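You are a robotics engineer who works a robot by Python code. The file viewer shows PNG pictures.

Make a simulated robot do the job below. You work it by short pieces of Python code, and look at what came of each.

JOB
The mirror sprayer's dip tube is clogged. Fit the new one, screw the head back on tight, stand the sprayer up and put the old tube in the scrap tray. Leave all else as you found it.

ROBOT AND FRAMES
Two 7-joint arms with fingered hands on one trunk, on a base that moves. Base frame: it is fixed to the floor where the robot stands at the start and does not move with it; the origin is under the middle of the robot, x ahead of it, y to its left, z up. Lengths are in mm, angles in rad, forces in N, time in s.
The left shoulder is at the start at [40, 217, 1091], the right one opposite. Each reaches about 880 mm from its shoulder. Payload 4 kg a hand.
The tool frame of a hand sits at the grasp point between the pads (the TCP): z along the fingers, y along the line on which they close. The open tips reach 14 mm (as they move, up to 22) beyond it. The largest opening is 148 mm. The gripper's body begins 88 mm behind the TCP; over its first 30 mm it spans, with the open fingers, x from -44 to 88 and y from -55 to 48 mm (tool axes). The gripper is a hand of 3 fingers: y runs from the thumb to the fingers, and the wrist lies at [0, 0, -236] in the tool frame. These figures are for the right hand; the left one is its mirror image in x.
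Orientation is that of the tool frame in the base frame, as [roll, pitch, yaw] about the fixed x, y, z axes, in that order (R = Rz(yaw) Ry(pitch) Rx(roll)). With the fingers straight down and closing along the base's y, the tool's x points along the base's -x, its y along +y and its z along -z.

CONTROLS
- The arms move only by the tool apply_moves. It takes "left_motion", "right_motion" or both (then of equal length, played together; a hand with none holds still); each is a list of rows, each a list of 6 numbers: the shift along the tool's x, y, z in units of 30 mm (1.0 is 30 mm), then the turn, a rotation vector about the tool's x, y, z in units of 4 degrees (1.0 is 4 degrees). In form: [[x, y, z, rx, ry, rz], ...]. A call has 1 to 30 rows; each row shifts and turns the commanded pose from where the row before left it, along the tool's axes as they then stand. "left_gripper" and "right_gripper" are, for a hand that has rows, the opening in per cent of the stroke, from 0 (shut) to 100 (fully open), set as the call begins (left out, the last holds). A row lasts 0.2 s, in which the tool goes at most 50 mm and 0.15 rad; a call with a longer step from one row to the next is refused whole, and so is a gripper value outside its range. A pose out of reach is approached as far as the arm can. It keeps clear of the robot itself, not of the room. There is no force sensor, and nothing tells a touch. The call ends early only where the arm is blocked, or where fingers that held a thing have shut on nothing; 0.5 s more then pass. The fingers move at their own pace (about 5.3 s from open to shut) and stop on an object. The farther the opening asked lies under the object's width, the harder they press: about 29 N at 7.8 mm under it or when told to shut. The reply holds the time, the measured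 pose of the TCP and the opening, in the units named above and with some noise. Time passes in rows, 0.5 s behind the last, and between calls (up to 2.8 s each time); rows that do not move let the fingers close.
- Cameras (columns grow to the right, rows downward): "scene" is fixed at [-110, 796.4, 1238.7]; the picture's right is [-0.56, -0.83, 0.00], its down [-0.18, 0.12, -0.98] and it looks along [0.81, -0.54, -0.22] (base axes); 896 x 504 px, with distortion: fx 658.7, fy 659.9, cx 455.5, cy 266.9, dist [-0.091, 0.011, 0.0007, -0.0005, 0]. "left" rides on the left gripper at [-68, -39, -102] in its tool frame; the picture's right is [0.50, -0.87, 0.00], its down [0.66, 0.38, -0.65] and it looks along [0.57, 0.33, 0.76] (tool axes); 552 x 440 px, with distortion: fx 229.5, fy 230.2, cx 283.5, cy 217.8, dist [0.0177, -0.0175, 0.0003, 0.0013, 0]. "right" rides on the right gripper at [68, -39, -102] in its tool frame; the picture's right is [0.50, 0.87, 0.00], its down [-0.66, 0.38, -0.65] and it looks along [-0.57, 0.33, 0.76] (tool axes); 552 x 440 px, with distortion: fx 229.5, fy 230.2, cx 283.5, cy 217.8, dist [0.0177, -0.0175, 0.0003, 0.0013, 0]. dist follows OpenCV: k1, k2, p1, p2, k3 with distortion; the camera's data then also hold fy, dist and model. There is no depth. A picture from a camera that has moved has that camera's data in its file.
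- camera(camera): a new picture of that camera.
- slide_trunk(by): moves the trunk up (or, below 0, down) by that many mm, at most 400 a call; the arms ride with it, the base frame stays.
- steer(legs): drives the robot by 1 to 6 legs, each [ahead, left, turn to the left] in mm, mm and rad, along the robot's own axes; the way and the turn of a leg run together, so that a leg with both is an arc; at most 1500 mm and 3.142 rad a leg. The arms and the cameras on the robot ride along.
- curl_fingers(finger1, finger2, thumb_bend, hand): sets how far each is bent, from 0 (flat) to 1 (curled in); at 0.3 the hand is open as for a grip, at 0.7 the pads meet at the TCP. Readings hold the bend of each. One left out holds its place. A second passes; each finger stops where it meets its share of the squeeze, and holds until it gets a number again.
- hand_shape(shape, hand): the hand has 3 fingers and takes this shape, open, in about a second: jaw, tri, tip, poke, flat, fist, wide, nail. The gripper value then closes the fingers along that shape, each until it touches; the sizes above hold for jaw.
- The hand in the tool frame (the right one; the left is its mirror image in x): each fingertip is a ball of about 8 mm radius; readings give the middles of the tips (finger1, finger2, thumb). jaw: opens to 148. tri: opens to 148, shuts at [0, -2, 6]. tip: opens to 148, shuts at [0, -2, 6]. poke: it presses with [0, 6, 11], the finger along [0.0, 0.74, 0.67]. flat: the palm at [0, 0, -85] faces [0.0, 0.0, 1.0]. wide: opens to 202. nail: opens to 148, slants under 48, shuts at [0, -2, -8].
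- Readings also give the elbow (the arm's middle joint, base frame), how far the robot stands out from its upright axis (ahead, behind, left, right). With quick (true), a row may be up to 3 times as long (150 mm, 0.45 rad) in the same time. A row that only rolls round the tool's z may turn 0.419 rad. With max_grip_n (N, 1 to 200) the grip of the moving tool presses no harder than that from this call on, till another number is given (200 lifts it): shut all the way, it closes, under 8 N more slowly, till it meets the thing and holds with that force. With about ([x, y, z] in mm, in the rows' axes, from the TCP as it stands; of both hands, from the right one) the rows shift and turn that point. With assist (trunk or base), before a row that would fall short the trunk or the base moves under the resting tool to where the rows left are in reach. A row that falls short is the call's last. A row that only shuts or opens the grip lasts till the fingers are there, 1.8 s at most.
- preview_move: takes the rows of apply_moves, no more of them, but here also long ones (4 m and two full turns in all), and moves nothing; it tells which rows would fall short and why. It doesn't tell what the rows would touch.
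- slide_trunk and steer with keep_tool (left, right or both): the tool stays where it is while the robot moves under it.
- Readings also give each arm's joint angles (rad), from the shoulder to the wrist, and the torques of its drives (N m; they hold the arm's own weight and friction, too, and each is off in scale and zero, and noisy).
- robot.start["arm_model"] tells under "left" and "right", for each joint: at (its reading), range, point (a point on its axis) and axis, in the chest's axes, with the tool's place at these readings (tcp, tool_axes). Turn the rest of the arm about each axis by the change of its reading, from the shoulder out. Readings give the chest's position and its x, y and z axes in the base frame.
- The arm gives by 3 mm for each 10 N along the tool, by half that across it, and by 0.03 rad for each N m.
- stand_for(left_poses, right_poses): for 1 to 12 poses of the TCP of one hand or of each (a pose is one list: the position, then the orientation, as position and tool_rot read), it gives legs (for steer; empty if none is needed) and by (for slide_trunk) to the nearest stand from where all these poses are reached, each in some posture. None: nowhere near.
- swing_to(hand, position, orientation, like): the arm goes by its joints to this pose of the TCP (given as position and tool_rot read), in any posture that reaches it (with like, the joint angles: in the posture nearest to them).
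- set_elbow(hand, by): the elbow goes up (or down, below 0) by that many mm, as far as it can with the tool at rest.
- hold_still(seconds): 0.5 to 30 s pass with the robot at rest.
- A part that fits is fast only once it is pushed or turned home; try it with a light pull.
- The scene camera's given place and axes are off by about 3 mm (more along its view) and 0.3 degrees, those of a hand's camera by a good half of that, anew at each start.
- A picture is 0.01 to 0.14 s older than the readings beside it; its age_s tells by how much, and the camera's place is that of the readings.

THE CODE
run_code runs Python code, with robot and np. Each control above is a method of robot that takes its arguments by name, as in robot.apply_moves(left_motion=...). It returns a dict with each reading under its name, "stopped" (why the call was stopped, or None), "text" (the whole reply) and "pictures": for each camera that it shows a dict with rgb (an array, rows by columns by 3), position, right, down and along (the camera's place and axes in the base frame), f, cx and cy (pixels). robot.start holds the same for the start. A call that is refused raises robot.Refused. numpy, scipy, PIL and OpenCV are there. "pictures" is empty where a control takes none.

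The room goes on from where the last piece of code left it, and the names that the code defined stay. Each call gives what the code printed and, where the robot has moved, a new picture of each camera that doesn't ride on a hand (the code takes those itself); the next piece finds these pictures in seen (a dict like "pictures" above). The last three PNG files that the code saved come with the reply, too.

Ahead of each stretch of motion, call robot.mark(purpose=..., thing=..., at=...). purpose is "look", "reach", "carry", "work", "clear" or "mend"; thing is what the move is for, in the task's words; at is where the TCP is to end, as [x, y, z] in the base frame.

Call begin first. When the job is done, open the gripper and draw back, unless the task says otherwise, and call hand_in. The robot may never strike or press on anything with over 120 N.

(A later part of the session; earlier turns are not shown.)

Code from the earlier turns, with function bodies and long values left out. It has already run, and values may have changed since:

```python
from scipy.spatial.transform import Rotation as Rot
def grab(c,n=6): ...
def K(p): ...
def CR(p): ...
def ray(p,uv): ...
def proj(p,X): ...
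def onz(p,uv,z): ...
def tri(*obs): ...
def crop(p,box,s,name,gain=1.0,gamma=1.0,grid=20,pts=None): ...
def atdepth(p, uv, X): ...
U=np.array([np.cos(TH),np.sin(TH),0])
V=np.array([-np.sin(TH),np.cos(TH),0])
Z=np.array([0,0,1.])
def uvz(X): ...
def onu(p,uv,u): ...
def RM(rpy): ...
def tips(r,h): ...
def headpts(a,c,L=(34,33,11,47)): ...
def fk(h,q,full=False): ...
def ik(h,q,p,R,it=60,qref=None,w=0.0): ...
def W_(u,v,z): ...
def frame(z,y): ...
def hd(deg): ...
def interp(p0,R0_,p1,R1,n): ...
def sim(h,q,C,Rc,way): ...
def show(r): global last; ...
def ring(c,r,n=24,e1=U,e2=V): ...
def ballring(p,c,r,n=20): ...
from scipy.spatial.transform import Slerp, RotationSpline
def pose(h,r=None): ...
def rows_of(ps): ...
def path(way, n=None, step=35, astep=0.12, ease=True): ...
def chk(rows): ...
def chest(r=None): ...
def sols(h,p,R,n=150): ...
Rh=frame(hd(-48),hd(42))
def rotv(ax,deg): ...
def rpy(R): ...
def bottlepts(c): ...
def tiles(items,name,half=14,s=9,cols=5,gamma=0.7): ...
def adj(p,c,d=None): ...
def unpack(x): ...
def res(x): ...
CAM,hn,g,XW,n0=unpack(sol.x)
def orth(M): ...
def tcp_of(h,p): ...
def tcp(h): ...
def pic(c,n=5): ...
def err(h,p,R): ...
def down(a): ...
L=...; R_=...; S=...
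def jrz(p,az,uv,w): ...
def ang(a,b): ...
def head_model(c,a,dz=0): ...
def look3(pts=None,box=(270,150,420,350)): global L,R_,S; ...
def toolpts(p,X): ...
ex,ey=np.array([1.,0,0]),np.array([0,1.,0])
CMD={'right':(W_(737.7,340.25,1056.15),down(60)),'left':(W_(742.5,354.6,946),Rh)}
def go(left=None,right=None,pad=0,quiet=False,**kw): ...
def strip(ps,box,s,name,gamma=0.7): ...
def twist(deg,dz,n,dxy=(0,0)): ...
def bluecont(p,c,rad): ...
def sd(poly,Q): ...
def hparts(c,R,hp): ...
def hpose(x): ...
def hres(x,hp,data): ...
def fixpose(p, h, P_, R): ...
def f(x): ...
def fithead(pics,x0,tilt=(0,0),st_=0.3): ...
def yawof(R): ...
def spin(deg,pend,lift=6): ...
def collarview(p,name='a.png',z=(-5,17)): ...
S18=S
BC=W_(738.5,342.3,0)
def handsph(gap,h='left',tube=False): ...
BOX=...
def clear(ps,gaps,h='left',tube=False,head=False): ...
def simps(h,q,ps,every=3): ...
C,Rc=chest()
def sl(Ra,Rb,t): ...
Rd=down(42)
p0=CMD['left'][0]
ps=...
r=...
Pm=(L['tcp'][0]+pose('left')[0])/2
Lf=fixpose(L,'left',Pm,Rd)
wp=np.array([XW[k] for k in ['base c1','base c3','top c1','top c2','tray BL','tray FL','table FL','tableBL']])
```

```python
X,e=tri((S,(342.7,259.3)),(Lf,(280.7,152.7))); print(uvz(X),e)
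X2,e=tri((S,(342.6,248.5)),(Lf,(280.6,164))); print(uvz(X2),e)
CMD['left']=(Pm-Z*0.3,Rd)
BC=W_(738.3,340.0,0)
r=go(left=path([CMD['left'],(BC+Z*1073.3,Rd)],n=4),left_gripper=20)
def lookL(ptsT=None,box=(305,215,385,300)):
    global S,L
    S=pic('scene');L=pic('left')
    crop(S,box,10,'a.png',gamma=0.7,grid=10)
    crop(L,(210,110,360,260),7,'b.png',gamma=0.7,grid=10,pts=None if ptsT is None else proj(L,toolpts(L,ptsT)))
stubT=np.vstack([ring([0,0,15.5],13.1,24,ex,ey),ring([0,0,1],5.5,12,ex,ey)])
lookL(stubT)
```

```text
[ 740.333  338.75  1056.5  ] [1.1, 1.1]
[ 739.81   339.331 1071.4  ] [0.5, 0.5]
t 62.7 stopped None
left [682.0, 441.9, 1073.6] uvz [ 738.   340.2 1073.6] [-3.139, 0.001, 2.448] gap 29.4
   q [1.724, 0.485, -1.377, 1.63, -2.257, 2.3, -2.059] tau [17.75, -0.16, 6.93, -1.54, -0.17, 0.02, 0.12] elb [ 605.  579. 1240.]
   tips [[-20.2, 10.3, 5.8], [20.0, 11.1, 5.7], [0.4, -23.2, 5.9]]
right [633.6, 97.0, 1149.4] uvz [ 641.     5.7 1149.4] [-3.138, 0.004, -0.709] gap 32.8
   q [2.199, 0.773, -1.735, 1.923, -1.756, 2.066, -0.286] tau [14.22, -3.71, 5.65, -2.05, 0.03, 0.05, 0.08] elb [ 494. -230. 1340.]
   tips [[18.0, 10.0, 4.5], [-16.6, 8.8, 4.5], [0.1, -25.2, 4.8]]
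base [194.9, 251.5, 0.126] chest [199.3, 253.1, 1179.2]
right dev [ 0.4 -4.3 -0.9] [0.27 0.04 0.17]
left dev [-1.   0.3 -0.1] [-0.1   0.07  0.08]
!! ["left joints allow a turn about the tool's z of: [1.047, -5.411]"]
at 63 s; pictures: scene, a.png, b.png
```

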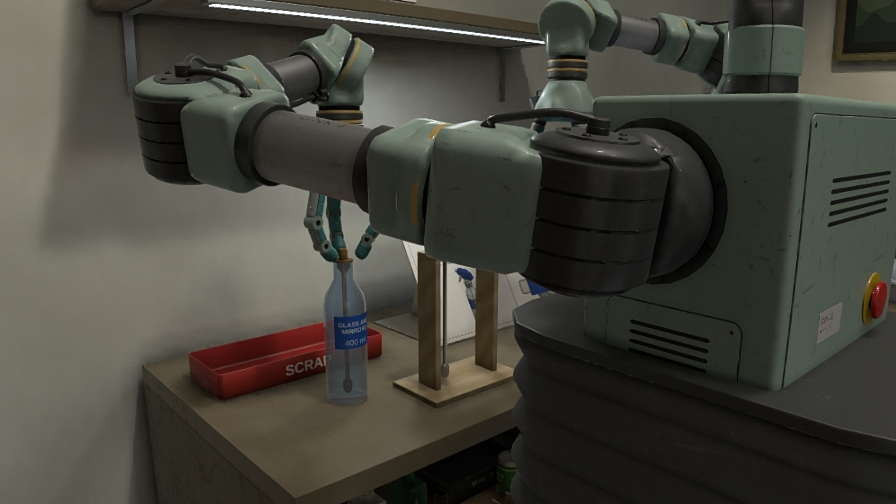

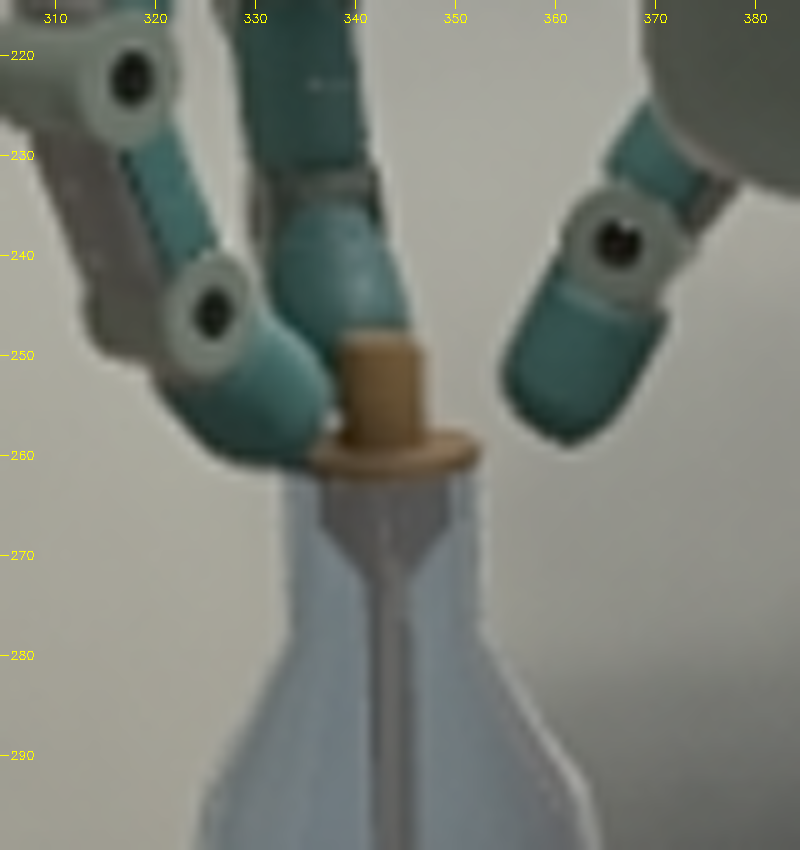

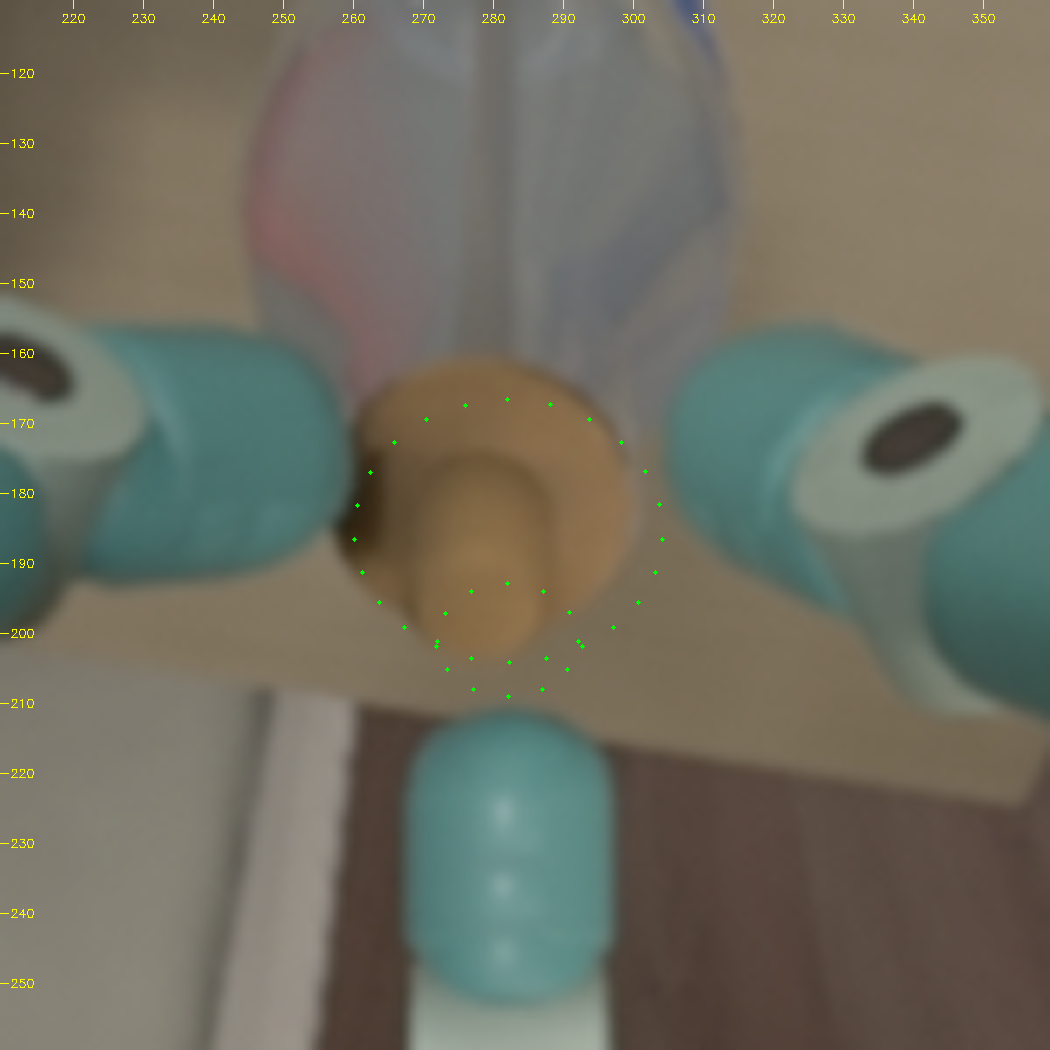

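```python
S20=S;L20=L
def shift(h,d,n=1): p,R=CMD[h]; return path([(p,R),(p+d,R)],n=n)
r=go(left=shift('left',2.0*hd(12)+0.7*hd(-78)+0.2*Z),pad=6,left_gripper=0,max_grip_n=20)
S21=pic('scene');L21=pic('left'); GOLD=CMD['left']
if 7<r['left_finger_gap']<15:
    robot.mark(purpose='work',thing='old tube',at=(GOLD[0]+Z*210).round().tolist())
    r=go(left=shift('left',8*Z,2))
lookL(stubT)
strip([S20,S21,S],(315,225,378,410),6,'a.png')
strip([L21,L],(210,50,360,260),4,'b.png')
```

```text
t 64.4 stopped None
left [682.4, 440.8, 1074.8] uvz [ 738.3  339.  1074.8] [-3.139, 0.001, 2.448] gap 7.1
   q [1.728, 0.48, -1.381, 1.618, -2.257, 2.299, -2.065] tau [18.39, -0.11, 7.19, -1.57, -0.13, 0.08, 0.15] elb [ 608.  577. 1243.]
   tips [[-10.9, 4.7, 5.1], [9.8, 5.2, 5.9], [-0.2, -10.5, 5.0]]
right [633.6, 96.9, 1149.4] uvz [ 640.9    5.6 1149.4] [-3.138, 0.004, -0.709] gap 32.8
   q [2.199, 0.773, -1.735, 1.923, -1.756, 2.066, -0.286] tau [14.26, -4.27, 5.61, -2.31, 0.07, 0.01, 0.14] elb [ 494. -230. 1340.]
   tips [[18.0, 10.0, 4.5], [-16.6, 8.8, 4.5], [0.1, -25.2, 4.8]]
base [194.9, 251.5, 0.126] chest [199.3, 253.0, 1179.2]
right dev [ 0.5 -4.4 -0.9] [0.27 0.04 0.17]
left dev [-1.1 -0.5  0.3] [-0.14  0.11  0.01]
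!! ["left joints allow a turn about the tool's z of: [1.047, -5.411]"]
t 65.2 stopped None
left [682.7, 442.0, 1081.4] uvz [ 738.7  340.2 1081.4] [-3.139, 0.001, 2.448] gap 7.0
   q [1.747, 0.482, -1.384, 1.609, -2.246, 2.307, -2.077] tau [18.75, -0.61, 6.66, -1.95, -0.1, 0.2, 0.08] elb [ 605.  577. 1246.]
   tips [[-10.9, 4.7, 5.1], [9.8, 5.2, 5.9], [-0.2, -10.5, 5.0]]
right [633.6, 96.9, 1149.4] uvz [ 640.9    5.6 1149.4] [-3.138, 0.004, -0.709] gap 32.8
   q [2.199, 0.773, -1.735, 1.923, -1.756, 2.066, -0.286] tau [14.01, -4.24, 5.32, -2.01, -0.08, 0.01, 0.09] elb [ 494. -230. 1340.]
   tips [[18.0, 10.0, 4.5], [-16.6, 8.8, 4.5], [0.1, -25.2, 4.8]]
base [194.9, 251.5, 0.126] chest [199.2, 253.0, 1179.2]
right dev [ 0.4 -4.4 -0.9] [0.27 0.03 0.17]
left dev [-1.6  0.4 -0. ] [-0.12  0.07  0.02]
!! ["left joints allow a turn about the tool's z of: [1.047, -5.411]"]
at 65 s; pictures: scene, a.png, b.png
```

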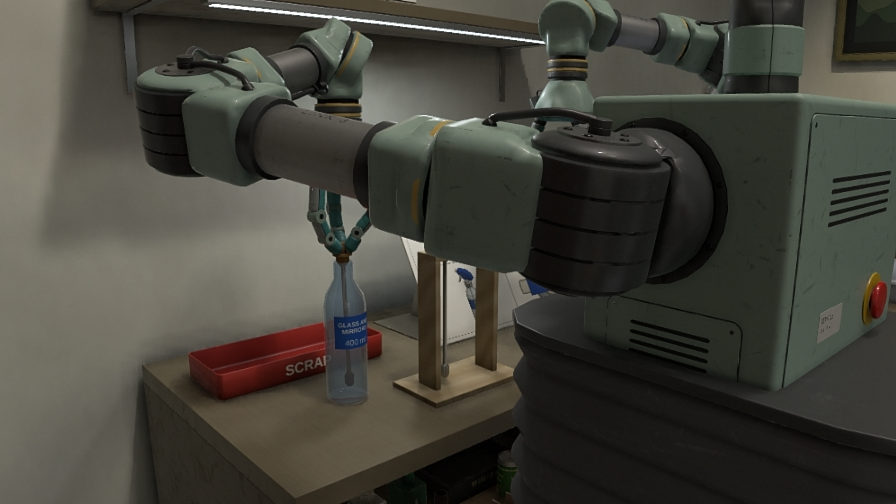

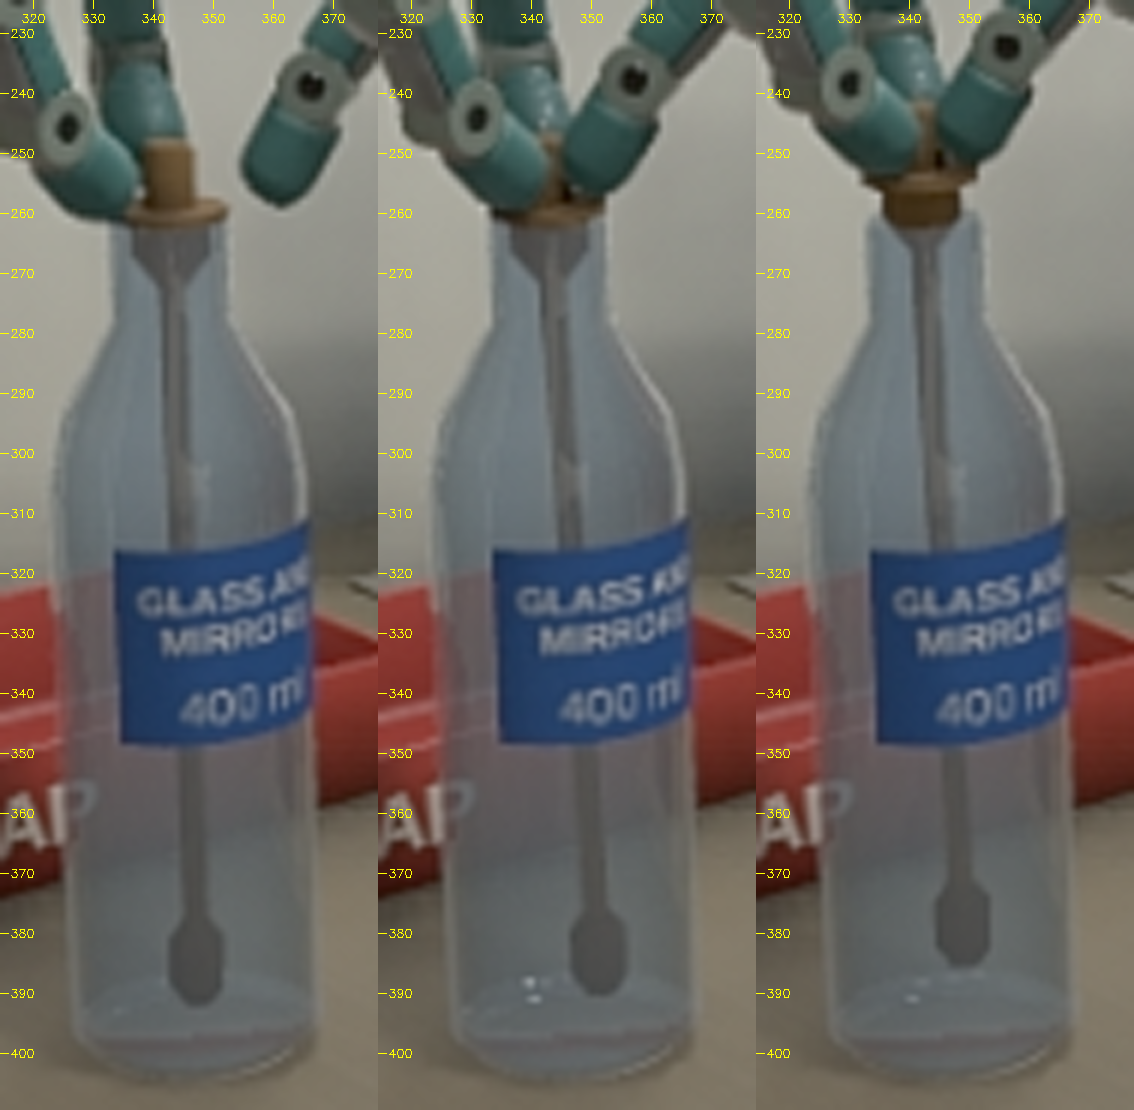

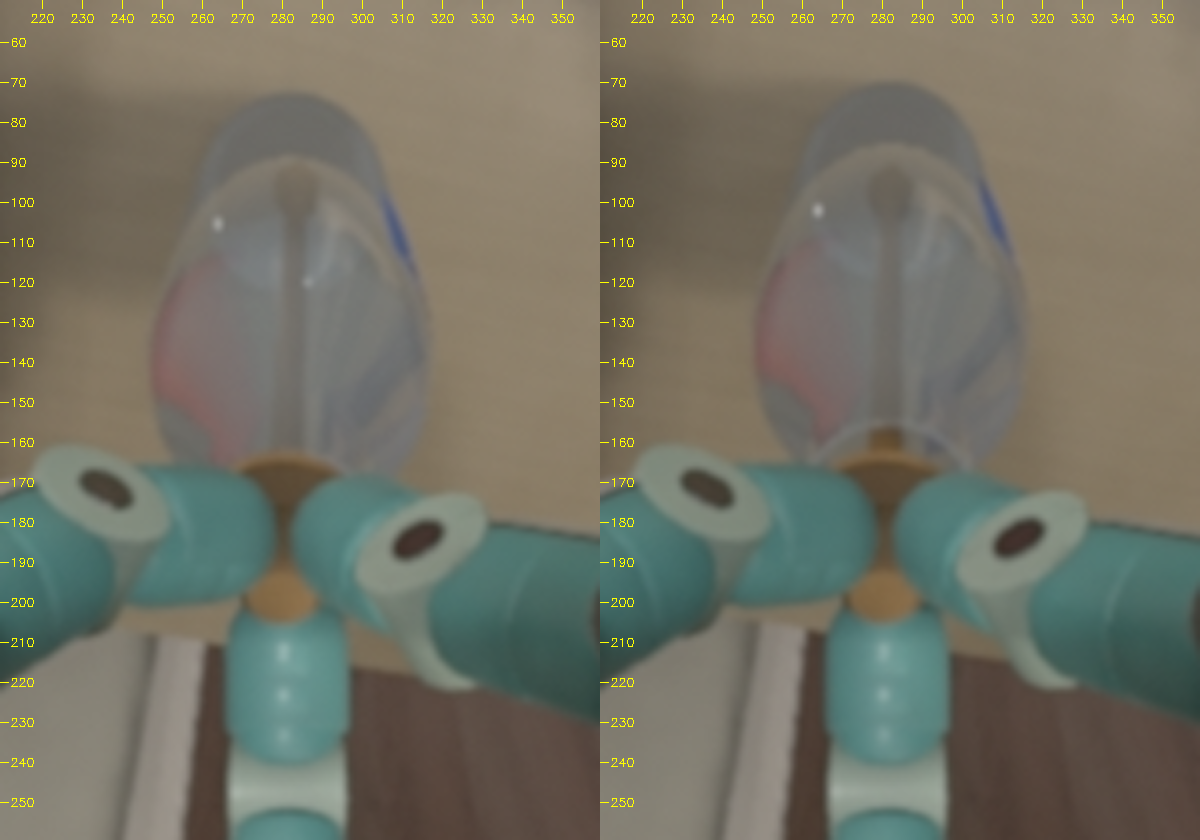

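```python
S22=S;L22=L
Lf=fixpose(L,'left',CMD['left'][0]+W_(-1.2,0,0),Rd); Lf0=fixpose(L20,'left',W_(737.2,340,1073.3),Rd)
w1,e1=tri((S,(349,378.3)),(Lf,(282,96.7))); w0,e0=tri((S20,(347.2,384.8)),(Lf0,(280.3,99.5))); print(uvz(w1),e1,uvz(w0),e0)
crop(L20,(250,70,310,130),8,'c.png',gamma=0.7,grid=10)
d=w0-w1; d[2]=0; print(uvz(d))
r=go(left=shift('left',d*0.8+Z*135,8))
S=pic('scene');L=pic('left')
strip([S22,S],(300,120,390,330),5,'a.png')
crop(L,(230,40,340,210),6,'b.png',gamma=0.7,grid=10)
```

```text
[742.195 334.845 886.   ] [1.1, 1.1] [741.521 338.579 877.5  ] [1.2, 1.2]
[-0.675  3.734  0.   ]
t 67.2 stopped None
left [681.5, 444.5, 1217.8] uvz [ 737.9  342.8 1217.8] [-3.137, 0.001, 2.448] gap 7.0
   q [2.065, 0.403, -1.491, 1.337, -2.15, 2.492, -2.349] tau [17.97, -1.5, 5.74, -3.07, -0.13, 0.18, 0.08] elb [ 577.  548. 1347.]
   tips [[-10.9, 4.7, 5.1], [9.8, 5.2, 5.9], [-0.2, -10.5, 5.0]]
right [633.5, 96.7, 1149.3] uvz [ 640.8    5.4 1149.3] [-3.138, 0.004, -0.709] gap 32.8
   q [2.197, 0.773, -1.735, 1.923, -1.758, 2.066, -0.286] tau [13.88, -4.03, 5.76, -2.09, 0.05, -0.04, 0.05] elb [ 494. -230. 1340.]
   tips [[18.0, 10.0, 4.5], [-16.6, 8.8, 4.5], [0.1, -25.2, 4.8]]
base [194.8, 251.5, 0.126] chest [199.6, 254.4, 1179.1]
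right dev [ 0.3 -4.6 -1. ] [0.27 0.03 0.18]
left dev [-1.9  0.1  0.5] [-0.17  0.17  0.04]
!! ["left joints allow a turn about the tool's z of: [0.698, -5.585]"]
at 67 s; pictures: scene, c.png, a.png, b.png
```

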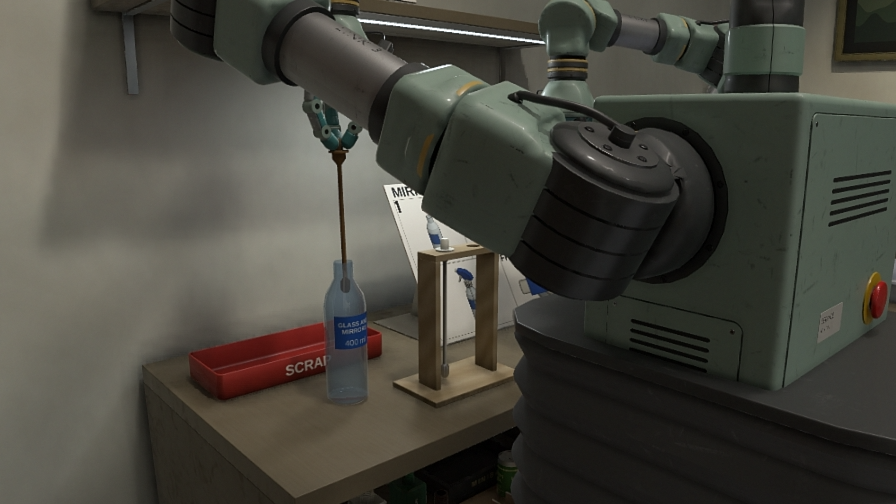

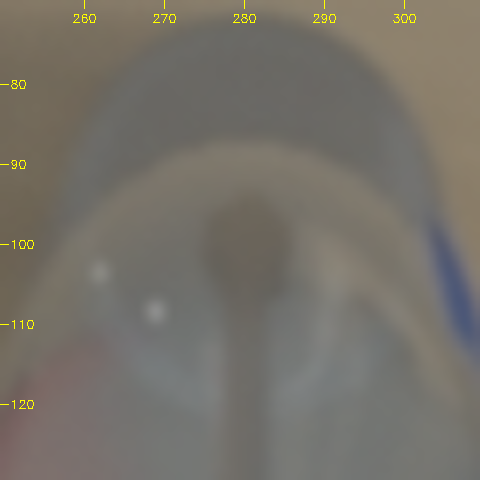

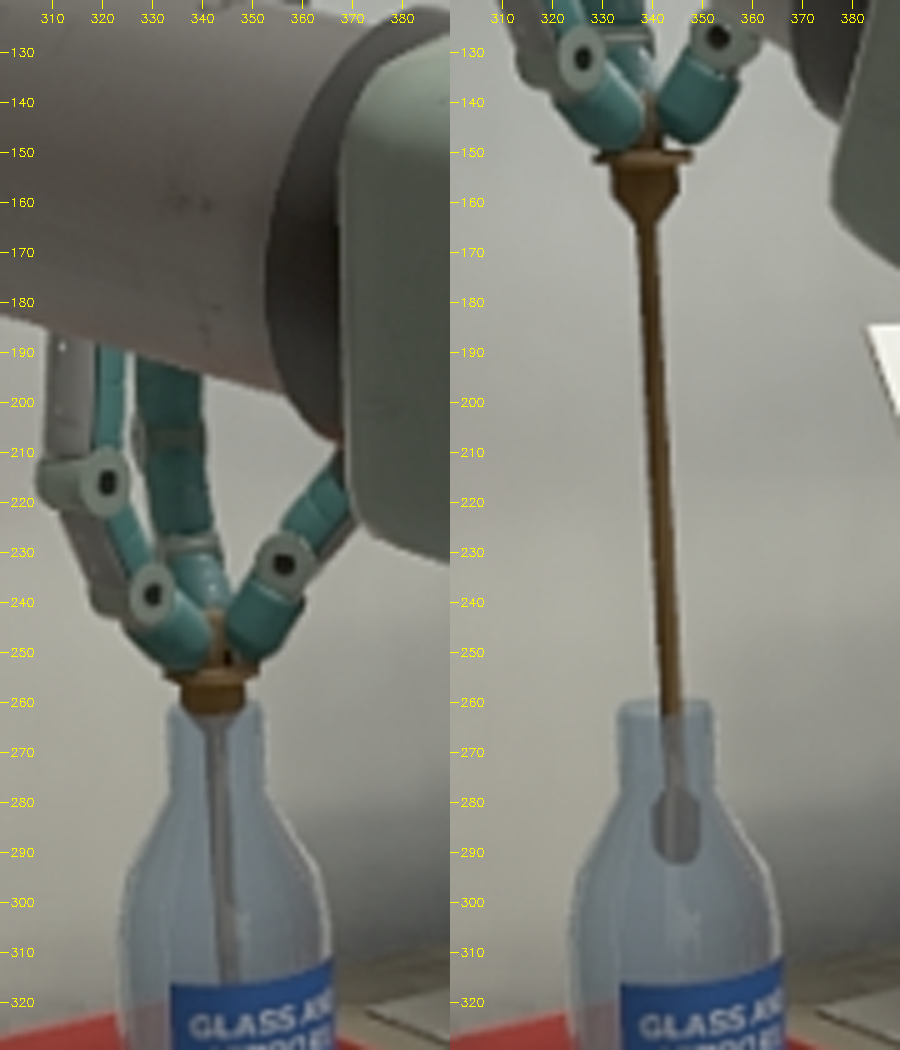

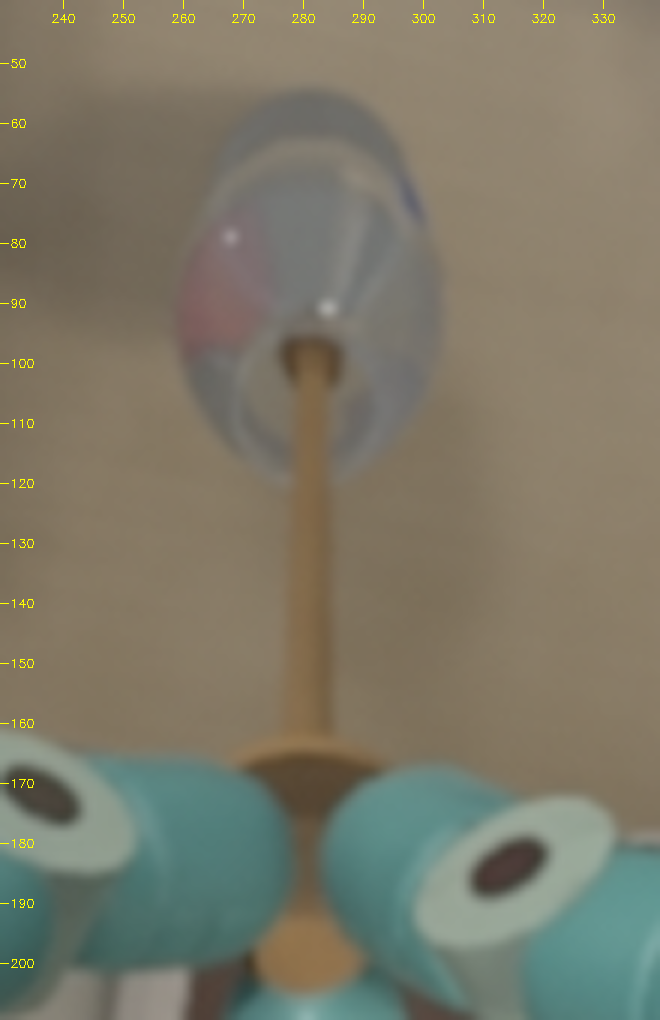

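```python
S23=S;L23=L
def dirz(az,til): return hd(az)*np.cos(np.radians(til))-Z*np.sin(np.radians(til))
p0=CMD['left'][0]+1.5*hd(50)
Rt=frame(dirz(-78,18),-Z); pt=W_(880,413,934)
Rt2=frame(dirz(-76,22),-Z)
Rm=sl(Rd,Rt2,0.5); zz=dirz(-42,52); ax=np.cross(Rm[:,2],zz); Rm=Rot.from_rotvec(ax/np.linalg.norm(ax)*np.arcsin(np.linalg.norm(ax))).as_matrix()@Rm
up=[CMD['left']]+[(p0+Z*z,Rd) for z in (6,18,34,50,64)]
ps=up+path([up[-1],(p0+W_(10,10,68),sl(Rd,Rm,0.2)),(W_(770,425,1190),Rm),(W_(868,418,992),Rt2)],astep=0.12,step=32)[1:]
print(chk(rows_of(ps)),clear(ps[5:],10,tube=True))
q=simps('left',last['left_joint angles'],ps+[(pt,Rt)],4)
pv=robot.preview_move(left_motion=rows_of(ps+[(pt,Rt)])); print(pv['text'])
```

```text
(23, np.float64(31.4), np.float64(0.113)) {'table': (51, 18), 'shelf': (39, 5), 'trayF': (54, 16), 'trayB': (35, 18), 'trayL': (78, 18), 'trayR': (28, 18), 'bottle': (4, 0)}
0 [ 2.09  0.39 -1.55  1.31 -2.09  2.43 -2.34] 0.0 [ 577.  546. 1352.]
4 [ 2.27  0.32 -1.78  1.13 -1.87  2.38 -2.46] 0.0 [ 549.  522. 1405.]
8 [ 2.28  0.44 -1.72  1.19 -1.77  2.2  -2.18] 0.0 [ 538.  564. 1398.]
12 [ 2.06  0.82 -1.48  1.64 -1.79  1.77 -1.55] 0.0 [ 514.  681. 1311.]
16 [ 1.74  1.   -1.35  1.76 -1.67  1.39 -1.25] 0.0 [ 492.  728. 1224.]
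20 [ 1.37  0.94 -1.24  1.44 -1.28  1.21 -1.47] 0.0 [ 511.  714. 1142.]
24 [ 1.13  0.64 -1.15  0.78 -1.05  1.46 -2.04] 0.0 [ 559.  632. 1059.]
every row is in reach
left fingertips at the last pose, as now bent (base frame): [[821.0, 535.0, 928.0], [802.0, 527.0, 927.0], [813.0, 527.0, 942.0]]
at 67 s; pictures: scene
```

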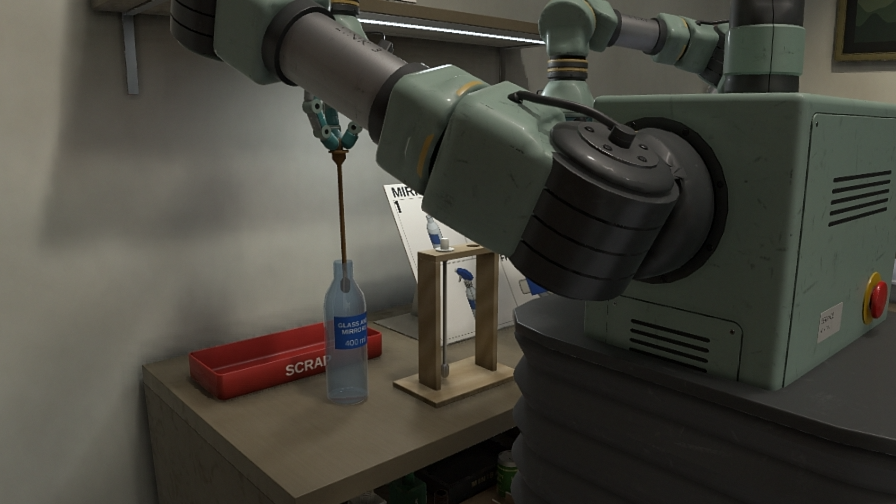

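```python
cl=[clear([x],10,tube=True).get('bottle',(99,))[0] for x in ps[5:]]; print(cl)
print([uvz(p+R[:,2]*205).round().tolist() for p,R in ps[5:]])
if min(cl[1:])>=8:
    robot.mark(purpose='carry',thing='old tube',at=pt.round().tolist())
    r=go(left=ps)
    S=pic('scene');L=pic('left')
    tray=np.array([W_(u,v,z) for u in (841,954) for v in (206,484) for z in (862,900)])
    tb=np.array([CMD['left'][0]+CMD['left'][1][:,2]*z for z in range(0,210,20)])
    crop(S,(120,220,420,420),4,'a.png',gamma=0.7,grid=20,pts=proj(S,np.vstack([tray,tb])))
    crop(L,(0,0,552,440),2.4,'b.png',gamma=0.7,grid=50,pts=proj(L,np.vstack([tray,tb])))
```

```text
[4, 7, 16, 29, 39, 48, 59, 71, 79, 99, 77, 73, 71, 71, 75, 99, 99, 99, 99]
[[741.0, 344.0, 1076.0], [748.0, 340.0, 1078.0], [760.0, 333.0, 1080.0], [774.0, 328.0, 1082.0], [789.0, 328.0, 1078.0], [804.0, 331.0, 1070.0], [819.0, 335.0, 1059.0], [834.0, 339.0, 1048.0], [850.0, 342.0, 1037.0], [863.0, 339.0, 1027.0], [860.0, 325.0, 1012.0], [859.0, 311.0, 998.0], [862.0, 297.0, 985.0], [867.0, 284.0, 971.0], [875.0, 270.0, 958.0], [885.0, 258.0, 945.0], [897.0, 247.0, 932.0], [907.0, 238.0, 921.0], [914.0, 234.0, 915.0]]
at 67 s; pictures: none, as the robot has not moved
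```

```python
robot.mark(purpose='carry',thing='old tube',at=pt.round().tolist())
r=go(left=ps)
S=pic('scene');L=pic('left')
tray=np.array([W_(u,v,z) for u in (841,954) for v in (206,484) for z in (862,900)])
def lookT():
    global S,L
    S=pic('scene');L=pic('left')
    tb=np.array([CMD['left'][0]+CMD['left'][1][:,2]*z for z in range(0,210,20)])
    crop(S,(120,220,420,420),4,'a.png',gamma=0.7,grid=20,pts=proj(S,np.vstack([tray,tb])))
    crop(L,(0,0,552,440),2.4,'b.png',gamma=0.7,grid=50,pts=proj(L,np.vstack([tray,tb])))
lookT()
```

```text
t 72.6 stopped None
left [797.7, 539.5, 990.2] uvz [866.4 420.3 990.2] [-1.953, -0.004, -2.755] gap 7.0
   q [1.019, 0.71, -0.74, 1.114, -1.482, 1.485, -1.655] tau [18.08, 5.32, 5.86, 2.11, 0.52, 0.14, 0.18] elb [ 533.  660. 1045.]
   tips [[-10.9, 4.7, 5.1], [9.8, 5.2, 5.9], [-0.2, -10.5, 5.0]]
right [633.7, 98.0, 1148.8] uvz [ 641.2    6.7 1148.8] [-3.138, 0.004, -0.709] gap 32.8
   q [2.197, 0.773, -1.735, 1.923, -1.758, 2.066, -0.286] tau [13.66, -4.5, 5.16, -2.54, 0.03, 0.07, 0.05] elb [ 494. -230. 1340.]
   tips [[18.0, 10.0, 4.5], [-16.6, 8.8, 4.5], [0.1, -25.2, 4.8]]
base [194.8, 251.5, 0.126] chest [198.6, 255.2, 1179.8]
right dev [ 1.5 -3.4 -0.9] [ 0.25 -0.03  0.13]
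left dev [-1.8  1.9 -1.4] [-0.17  0.22  0.02]
!! ["left joints allow a turn about the tool's z of: [1.222, -4.712]"]
at 73 s; pictures: scene, a.png, b.png
```

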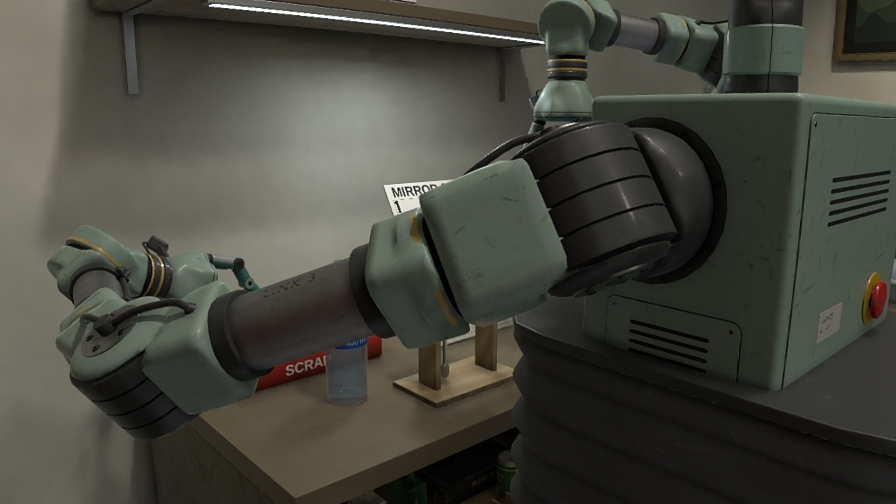

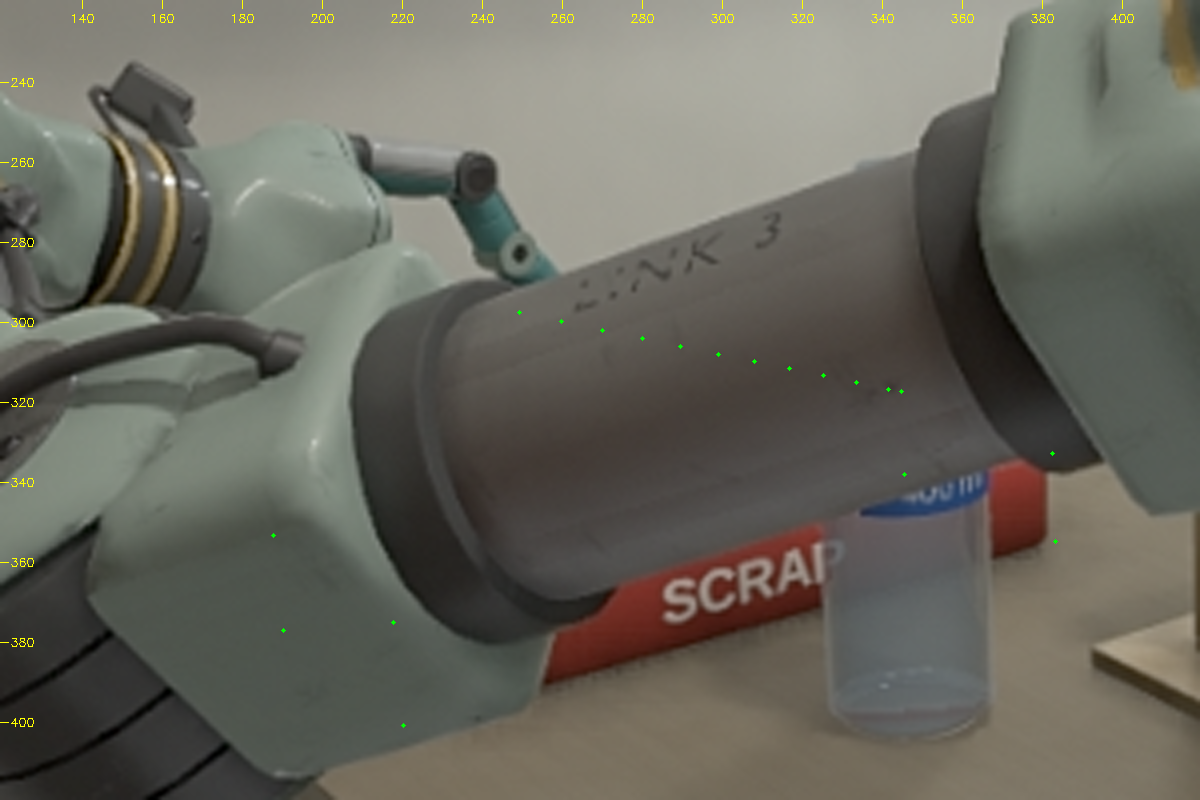

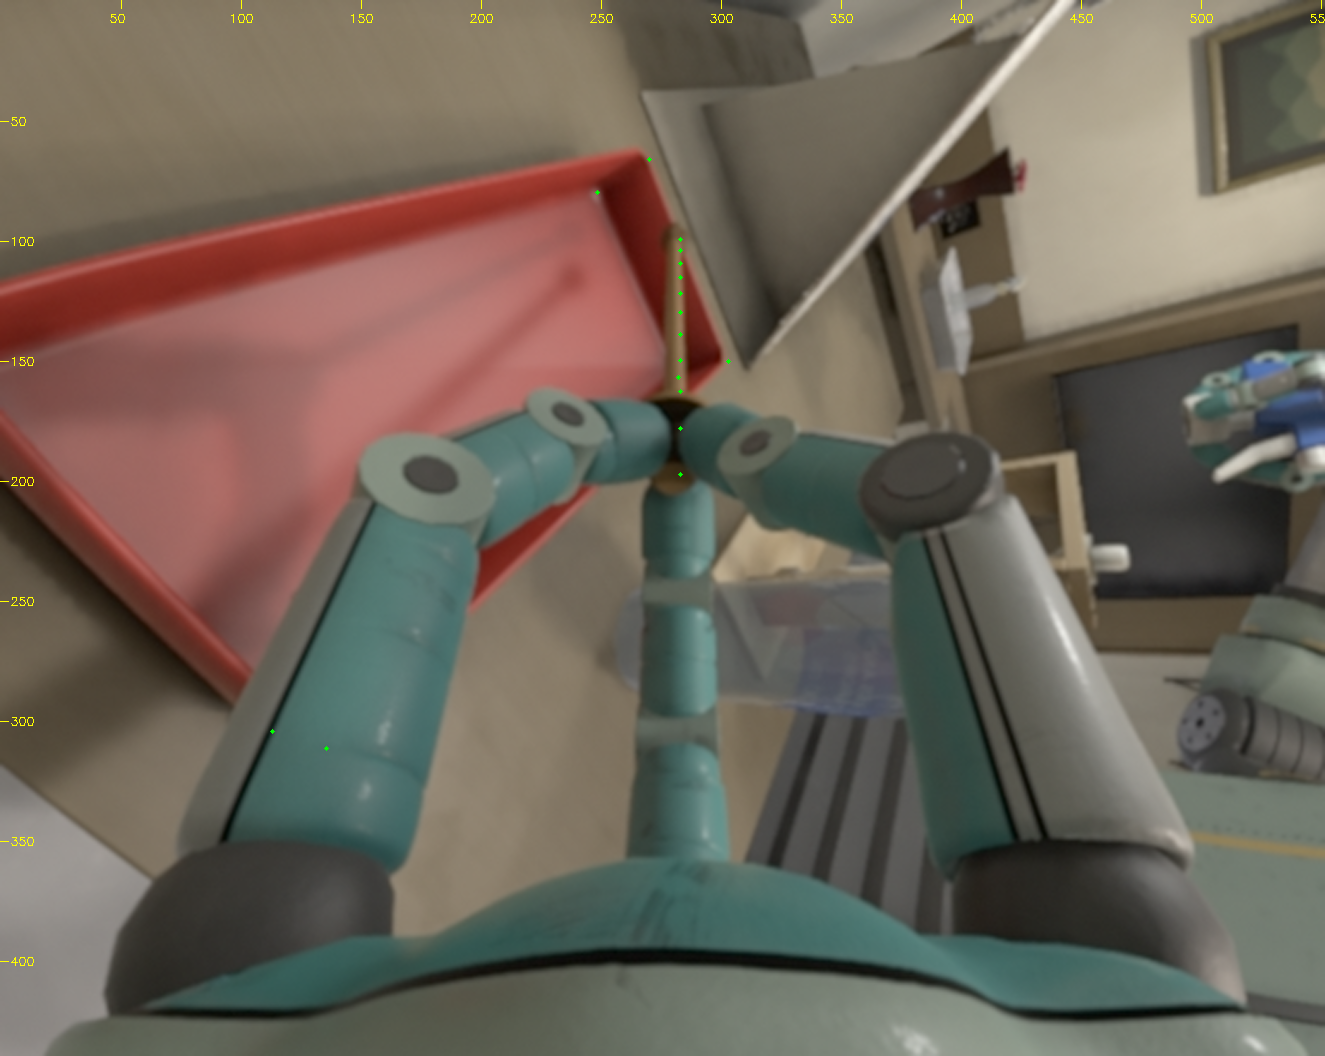

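```python
pt=W_(884,415,932); Rt=frame(dirz(-78,18),-Z)
ps=path([CMD['left'],(pt,Rt)],n=5); print(clear(ps,10,tube=True),clear(ps[-1:],36))
pv=robot.preview_move(left_motion=rows_of(ps)); print(pv['text'])
if pv['text'].startswith('every row'):
    r=go(left=ps)
    L24=pic('left')
    if r['stopped'] is None:
        robot.mark(purpose='clear',thing='old tube',at=pt.round().tolist())
        r=go(left=[CMD['left']]*2,left_gripper=24)
lookT()
crop(L24,(0,0,552,440),2,'a.png',gamma=0.7,grid=50)
```

```text
{'table': (4, 5), 'trayF': (13, 5), 'trayB': (20, 5), 'trayL': (16, 5), 'trayR': (14, 5)} {'table': (47, 0), 'trayF': (6, 0), 'trayB': (28, 0), 'trayL': (11, 0)}
every row is in reach
left fingertips at the last pose, as now bent (base frame): [[825.0, 537.0, 926.0], [806.0, 530.0, 925.0], [817.0, 529.0, 940.0]]
t 74.1 stopped None
left [814.4, 536.1, 931.0] uvz [882.5 414.6 931. ] [-1.887, -0.003, -2.785] gap 7.0
   q [1.011, 0.59, -0.768, 0.801, -1.431, 1.581, -1.976] tau [18.22, 4.21, 4.77, 2.13, 0.6, 0.32, 0.1] elb [ 550.  621. 1031.]
   tips [[-10.9, 4.7, 5.1], [9.8, 5.2, 5.9], [-0.2, -10.5, 5.0]]
right [633.7, 97.9, 1148.7] uvz [ 641.2    6.6 1148.7] [-3.138, 0.004, -0.709] gap 33.1
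   q [2.197, 0.773, -1.735, 1.925, -1.758, 2.066, -0.286] tau [14.27, -3.39, 5.03, -2.19, -0.04, 0.07, 0.15] elb [ 494. -230. 1340.]
   tips [[18.0, 10.0, 4.5], [-16.6, 8.8, 4.5], [0.4, -25.4, 3.5]]
base [194.9, 251.5, 0.126] chest [198.8, 255.0, 1179.8]
right dev [ 1.4 -3.4 -1. ] [ 0.24 -0.02  0.14]
left dev [-2.  -0.3 -1.1] [0.06 0.2  0.21]
!! ["left joints allow a turn about the tool's z of: [0.873, -5.061]"]
t 75.3 stopped None
left [814.9, 536.6, 931.3] uvz [883.1 415.  931.3] [-1.881, 0.0, -2.784] gap 35.1
   q [1.011, 0.586, -0.764, 0.791, -1.428, 1.585, -1.99] tau [18.5, 4.88, 4.69, 2.19, 0.66, 0.41, 0.1] elb [ 550.  621. 1031.]
   tips [[-22.4, 11.5, 6.1], [22.2, 13.3, 6.1], [0.9, -25.8, 6.3]]
right [633.8, 97.9, 1148.7] uvz [ 641.3    6.6 1148.7] [-3.138, 0.004, -0.709] gap 33.1
   q [2.197, 0.773, -1.735, 1.923, -1.758, 2.066, -0.286] tau [13.78, -3.89, 5.24, -2.08, -0.03, -0.01, 0.18] elb [ 494. -230. 1340.]
   tips [[18.0, 10.0, 4.5], [-16.6, 8.8, 4.5], [0.4, -25.4, 3.5]]
base [194.9, 251.5, 0.126] chest [198.7, 255.0, 1179.8]
right dev [ 1.5 -3.4 -1. ] [ 0.25 -0.02  0.14]
left dev [-1.3 -0.2 -0.5] [-0.29 -0.1   0.19]
!! ["left joints allow a turn about the tool's z of: [0.873, -5.061]"]
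at 75 s; pictures: scene, b.png, a.png
```

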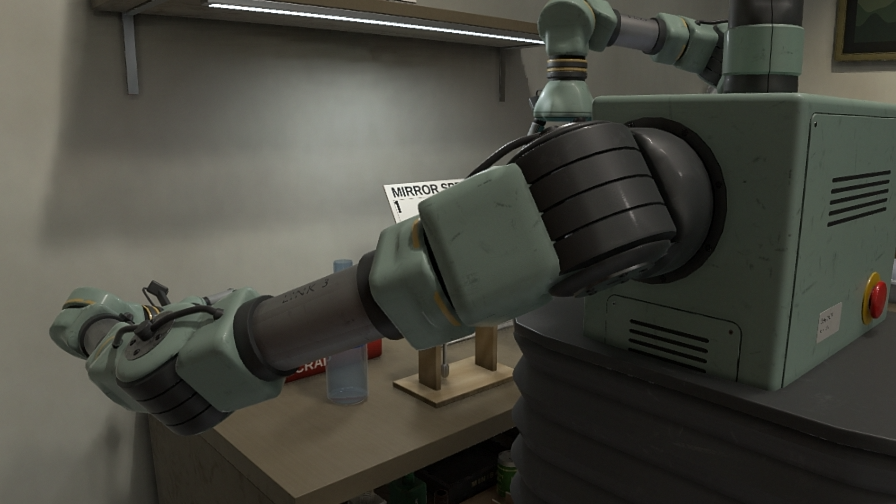

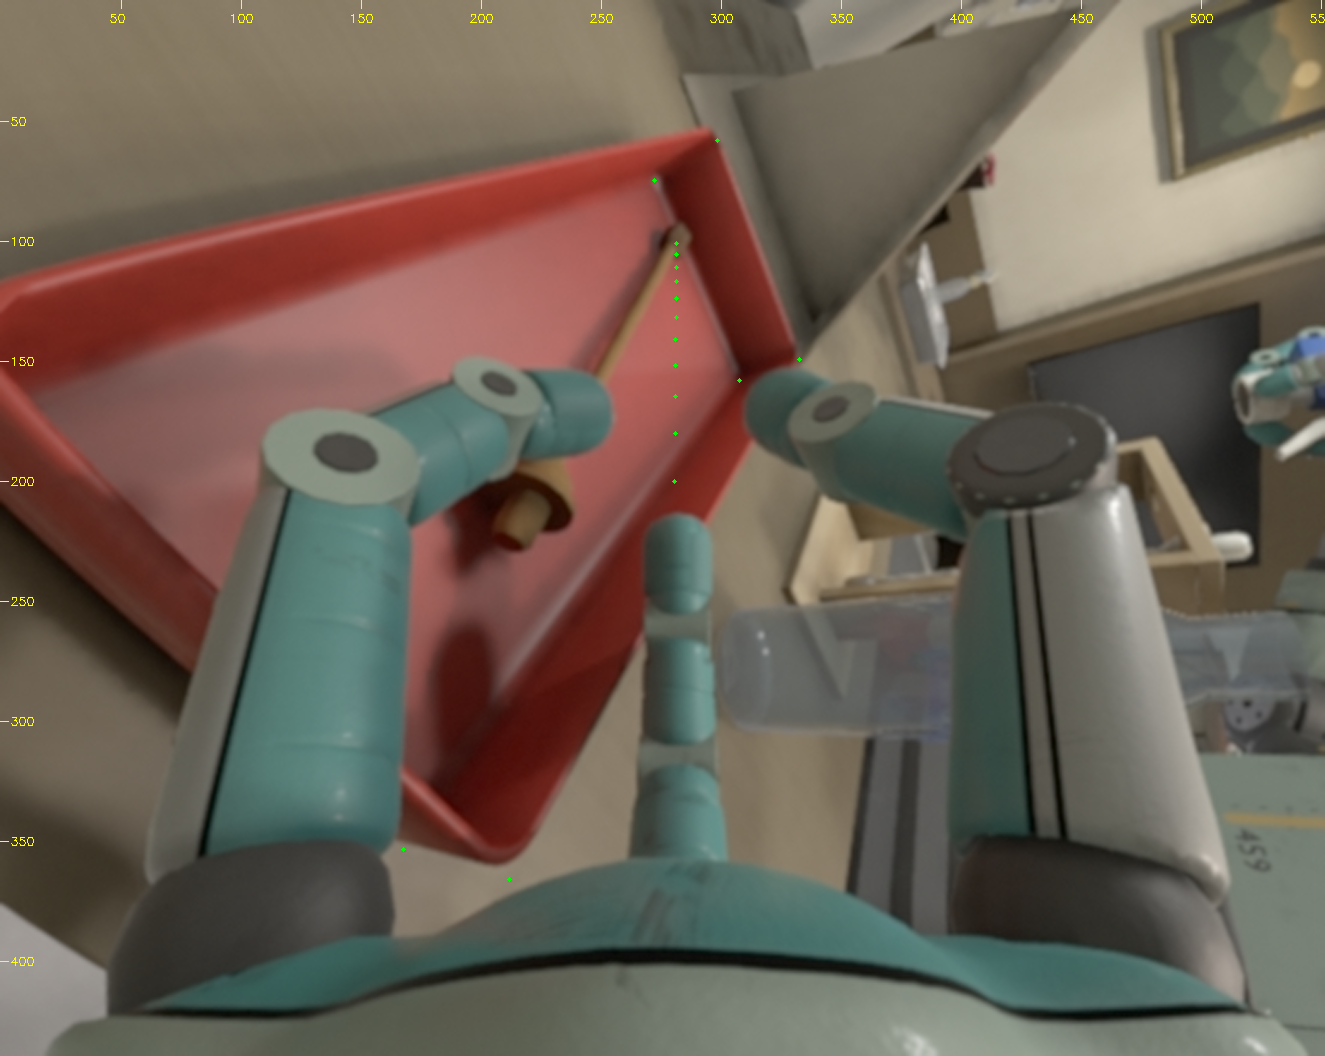

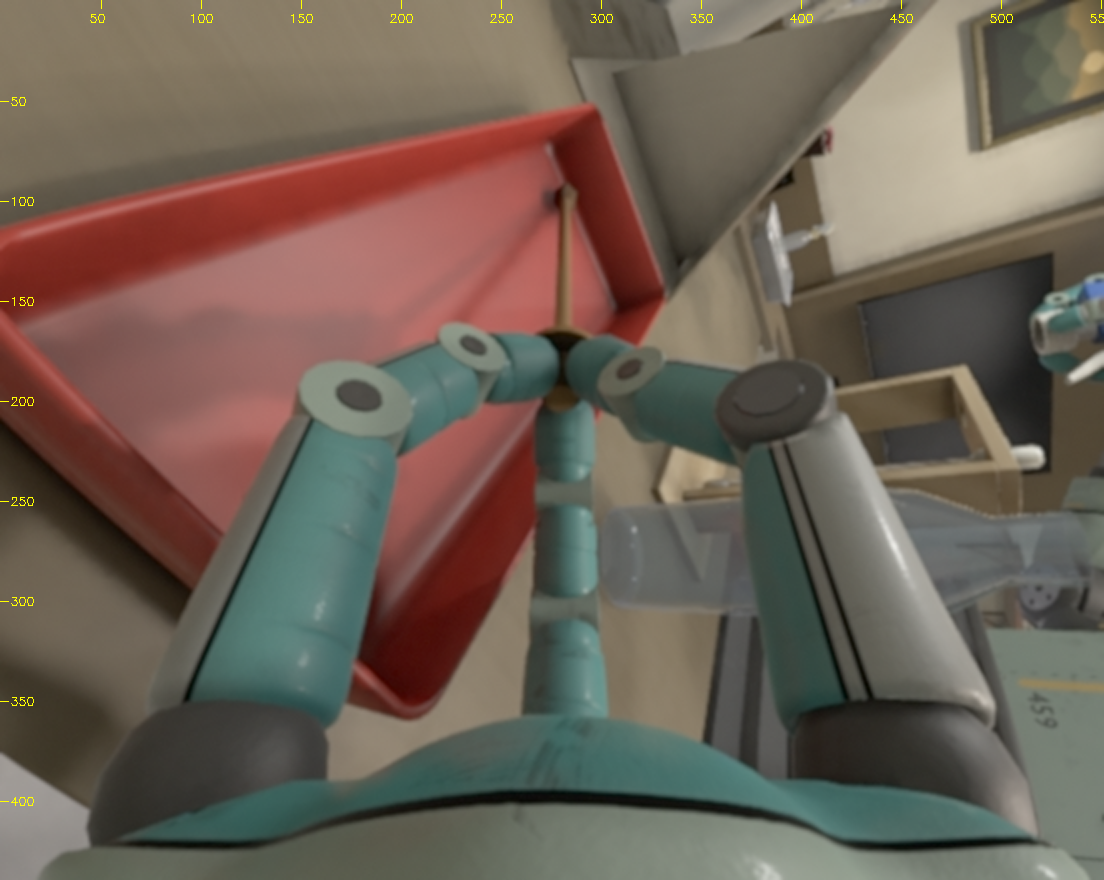

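```python
NT=W_(678.3,214.3,0)
ps=path([CMD['left'],(W_(850,410,1010),sl(Rt,Rd,0.16)),(W_(745,315,1130),sl(Rt,Rd,0.68)),(NT+Z*1112,Rd)],astep=0.125,step=38)
print(chk(rows_of(ps)),clear(ps,36))
q=simps('left',last['left_joint angles'],ps,4)
pv=robot.preview_move(left_motion=rows_of(ps+[(NT+Z*1080,Rd),(NT+Z*1290,Rd)])); print(pv['text'])
cl=clear(ps,36)
if pv['text'].startswith('every row') and cl.get('bottle',(99,))[0]>25 and cl.get('shelf',(99,))[0]>30:
    robot.mark(purpose='reach',thing='new tube',at=(NT+Z*1080).round().tolist())
    r=go(left=ps)
    S=pic('scene');L=pic('left');R_=pic('right')
    ntp=np.vstack([ring(NT+Z*1064.5,13.1),ring(NT+Z*1079,5.5,12)])
    crop(S,(380,170,500,300),8,'a.png',gamma=0.8,grid=10,pts=proj(S,np.vstack([ntp,tips(last,'left')])))
    crop(L,(190,60,380,260),6,'b.png',gamma=0.9,grid=10,pts=proj(L,ntp))
    crop(R_,(0,100,160,280),6,'c.png',gamma=0.9,grid=10,pts=proj(R_,np.vstack([ntp,tips(last,'left')])))
```

```text
(15, np.float64(33.6), np.float64(0.12)) {'table': (47, 0), 'stand': (35, 15), 'newtube': (18, 15), 'shelf': (27, 9), 'trayF': (6, 0), 'trayB': (28, 0), 'trayL': (11, 0), 'bottle': (29, 8)}
0 [ 1.04  0.56 -0.78  0.72 -1.43  1.61 -2.03] 0.0 [ 560.  612. 1035.]
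4 [ 1.25  0.72 -0.94  1.14 -1.58  1.7  -1.81] 0.0 [ 556.  657. 1104.]
8 [ 1.61  0.66 -1.19  1.39 -1.75  1.91 -1.75] 0.0 [ 579.  637. 1202.]
12 [ 1.86  0.44 -1.43  1.57 -1.84  2.01 -1.7 ] 0.0 [ 602.  561. 1281.]
15 [ 1.96  0.22 -1.56  1.61 -1.86  2.01 -1.66] 0.0 [ 609.  483. 1317.]
every row is in reach
left fingertips at the last pose, as now bent (base frame): [[664.0, 305.0, 1285.0], [630.0, 333.0, 1285.0], [622.0, 289.0, 1285.0]]
at 75 s; pictures: scene
```

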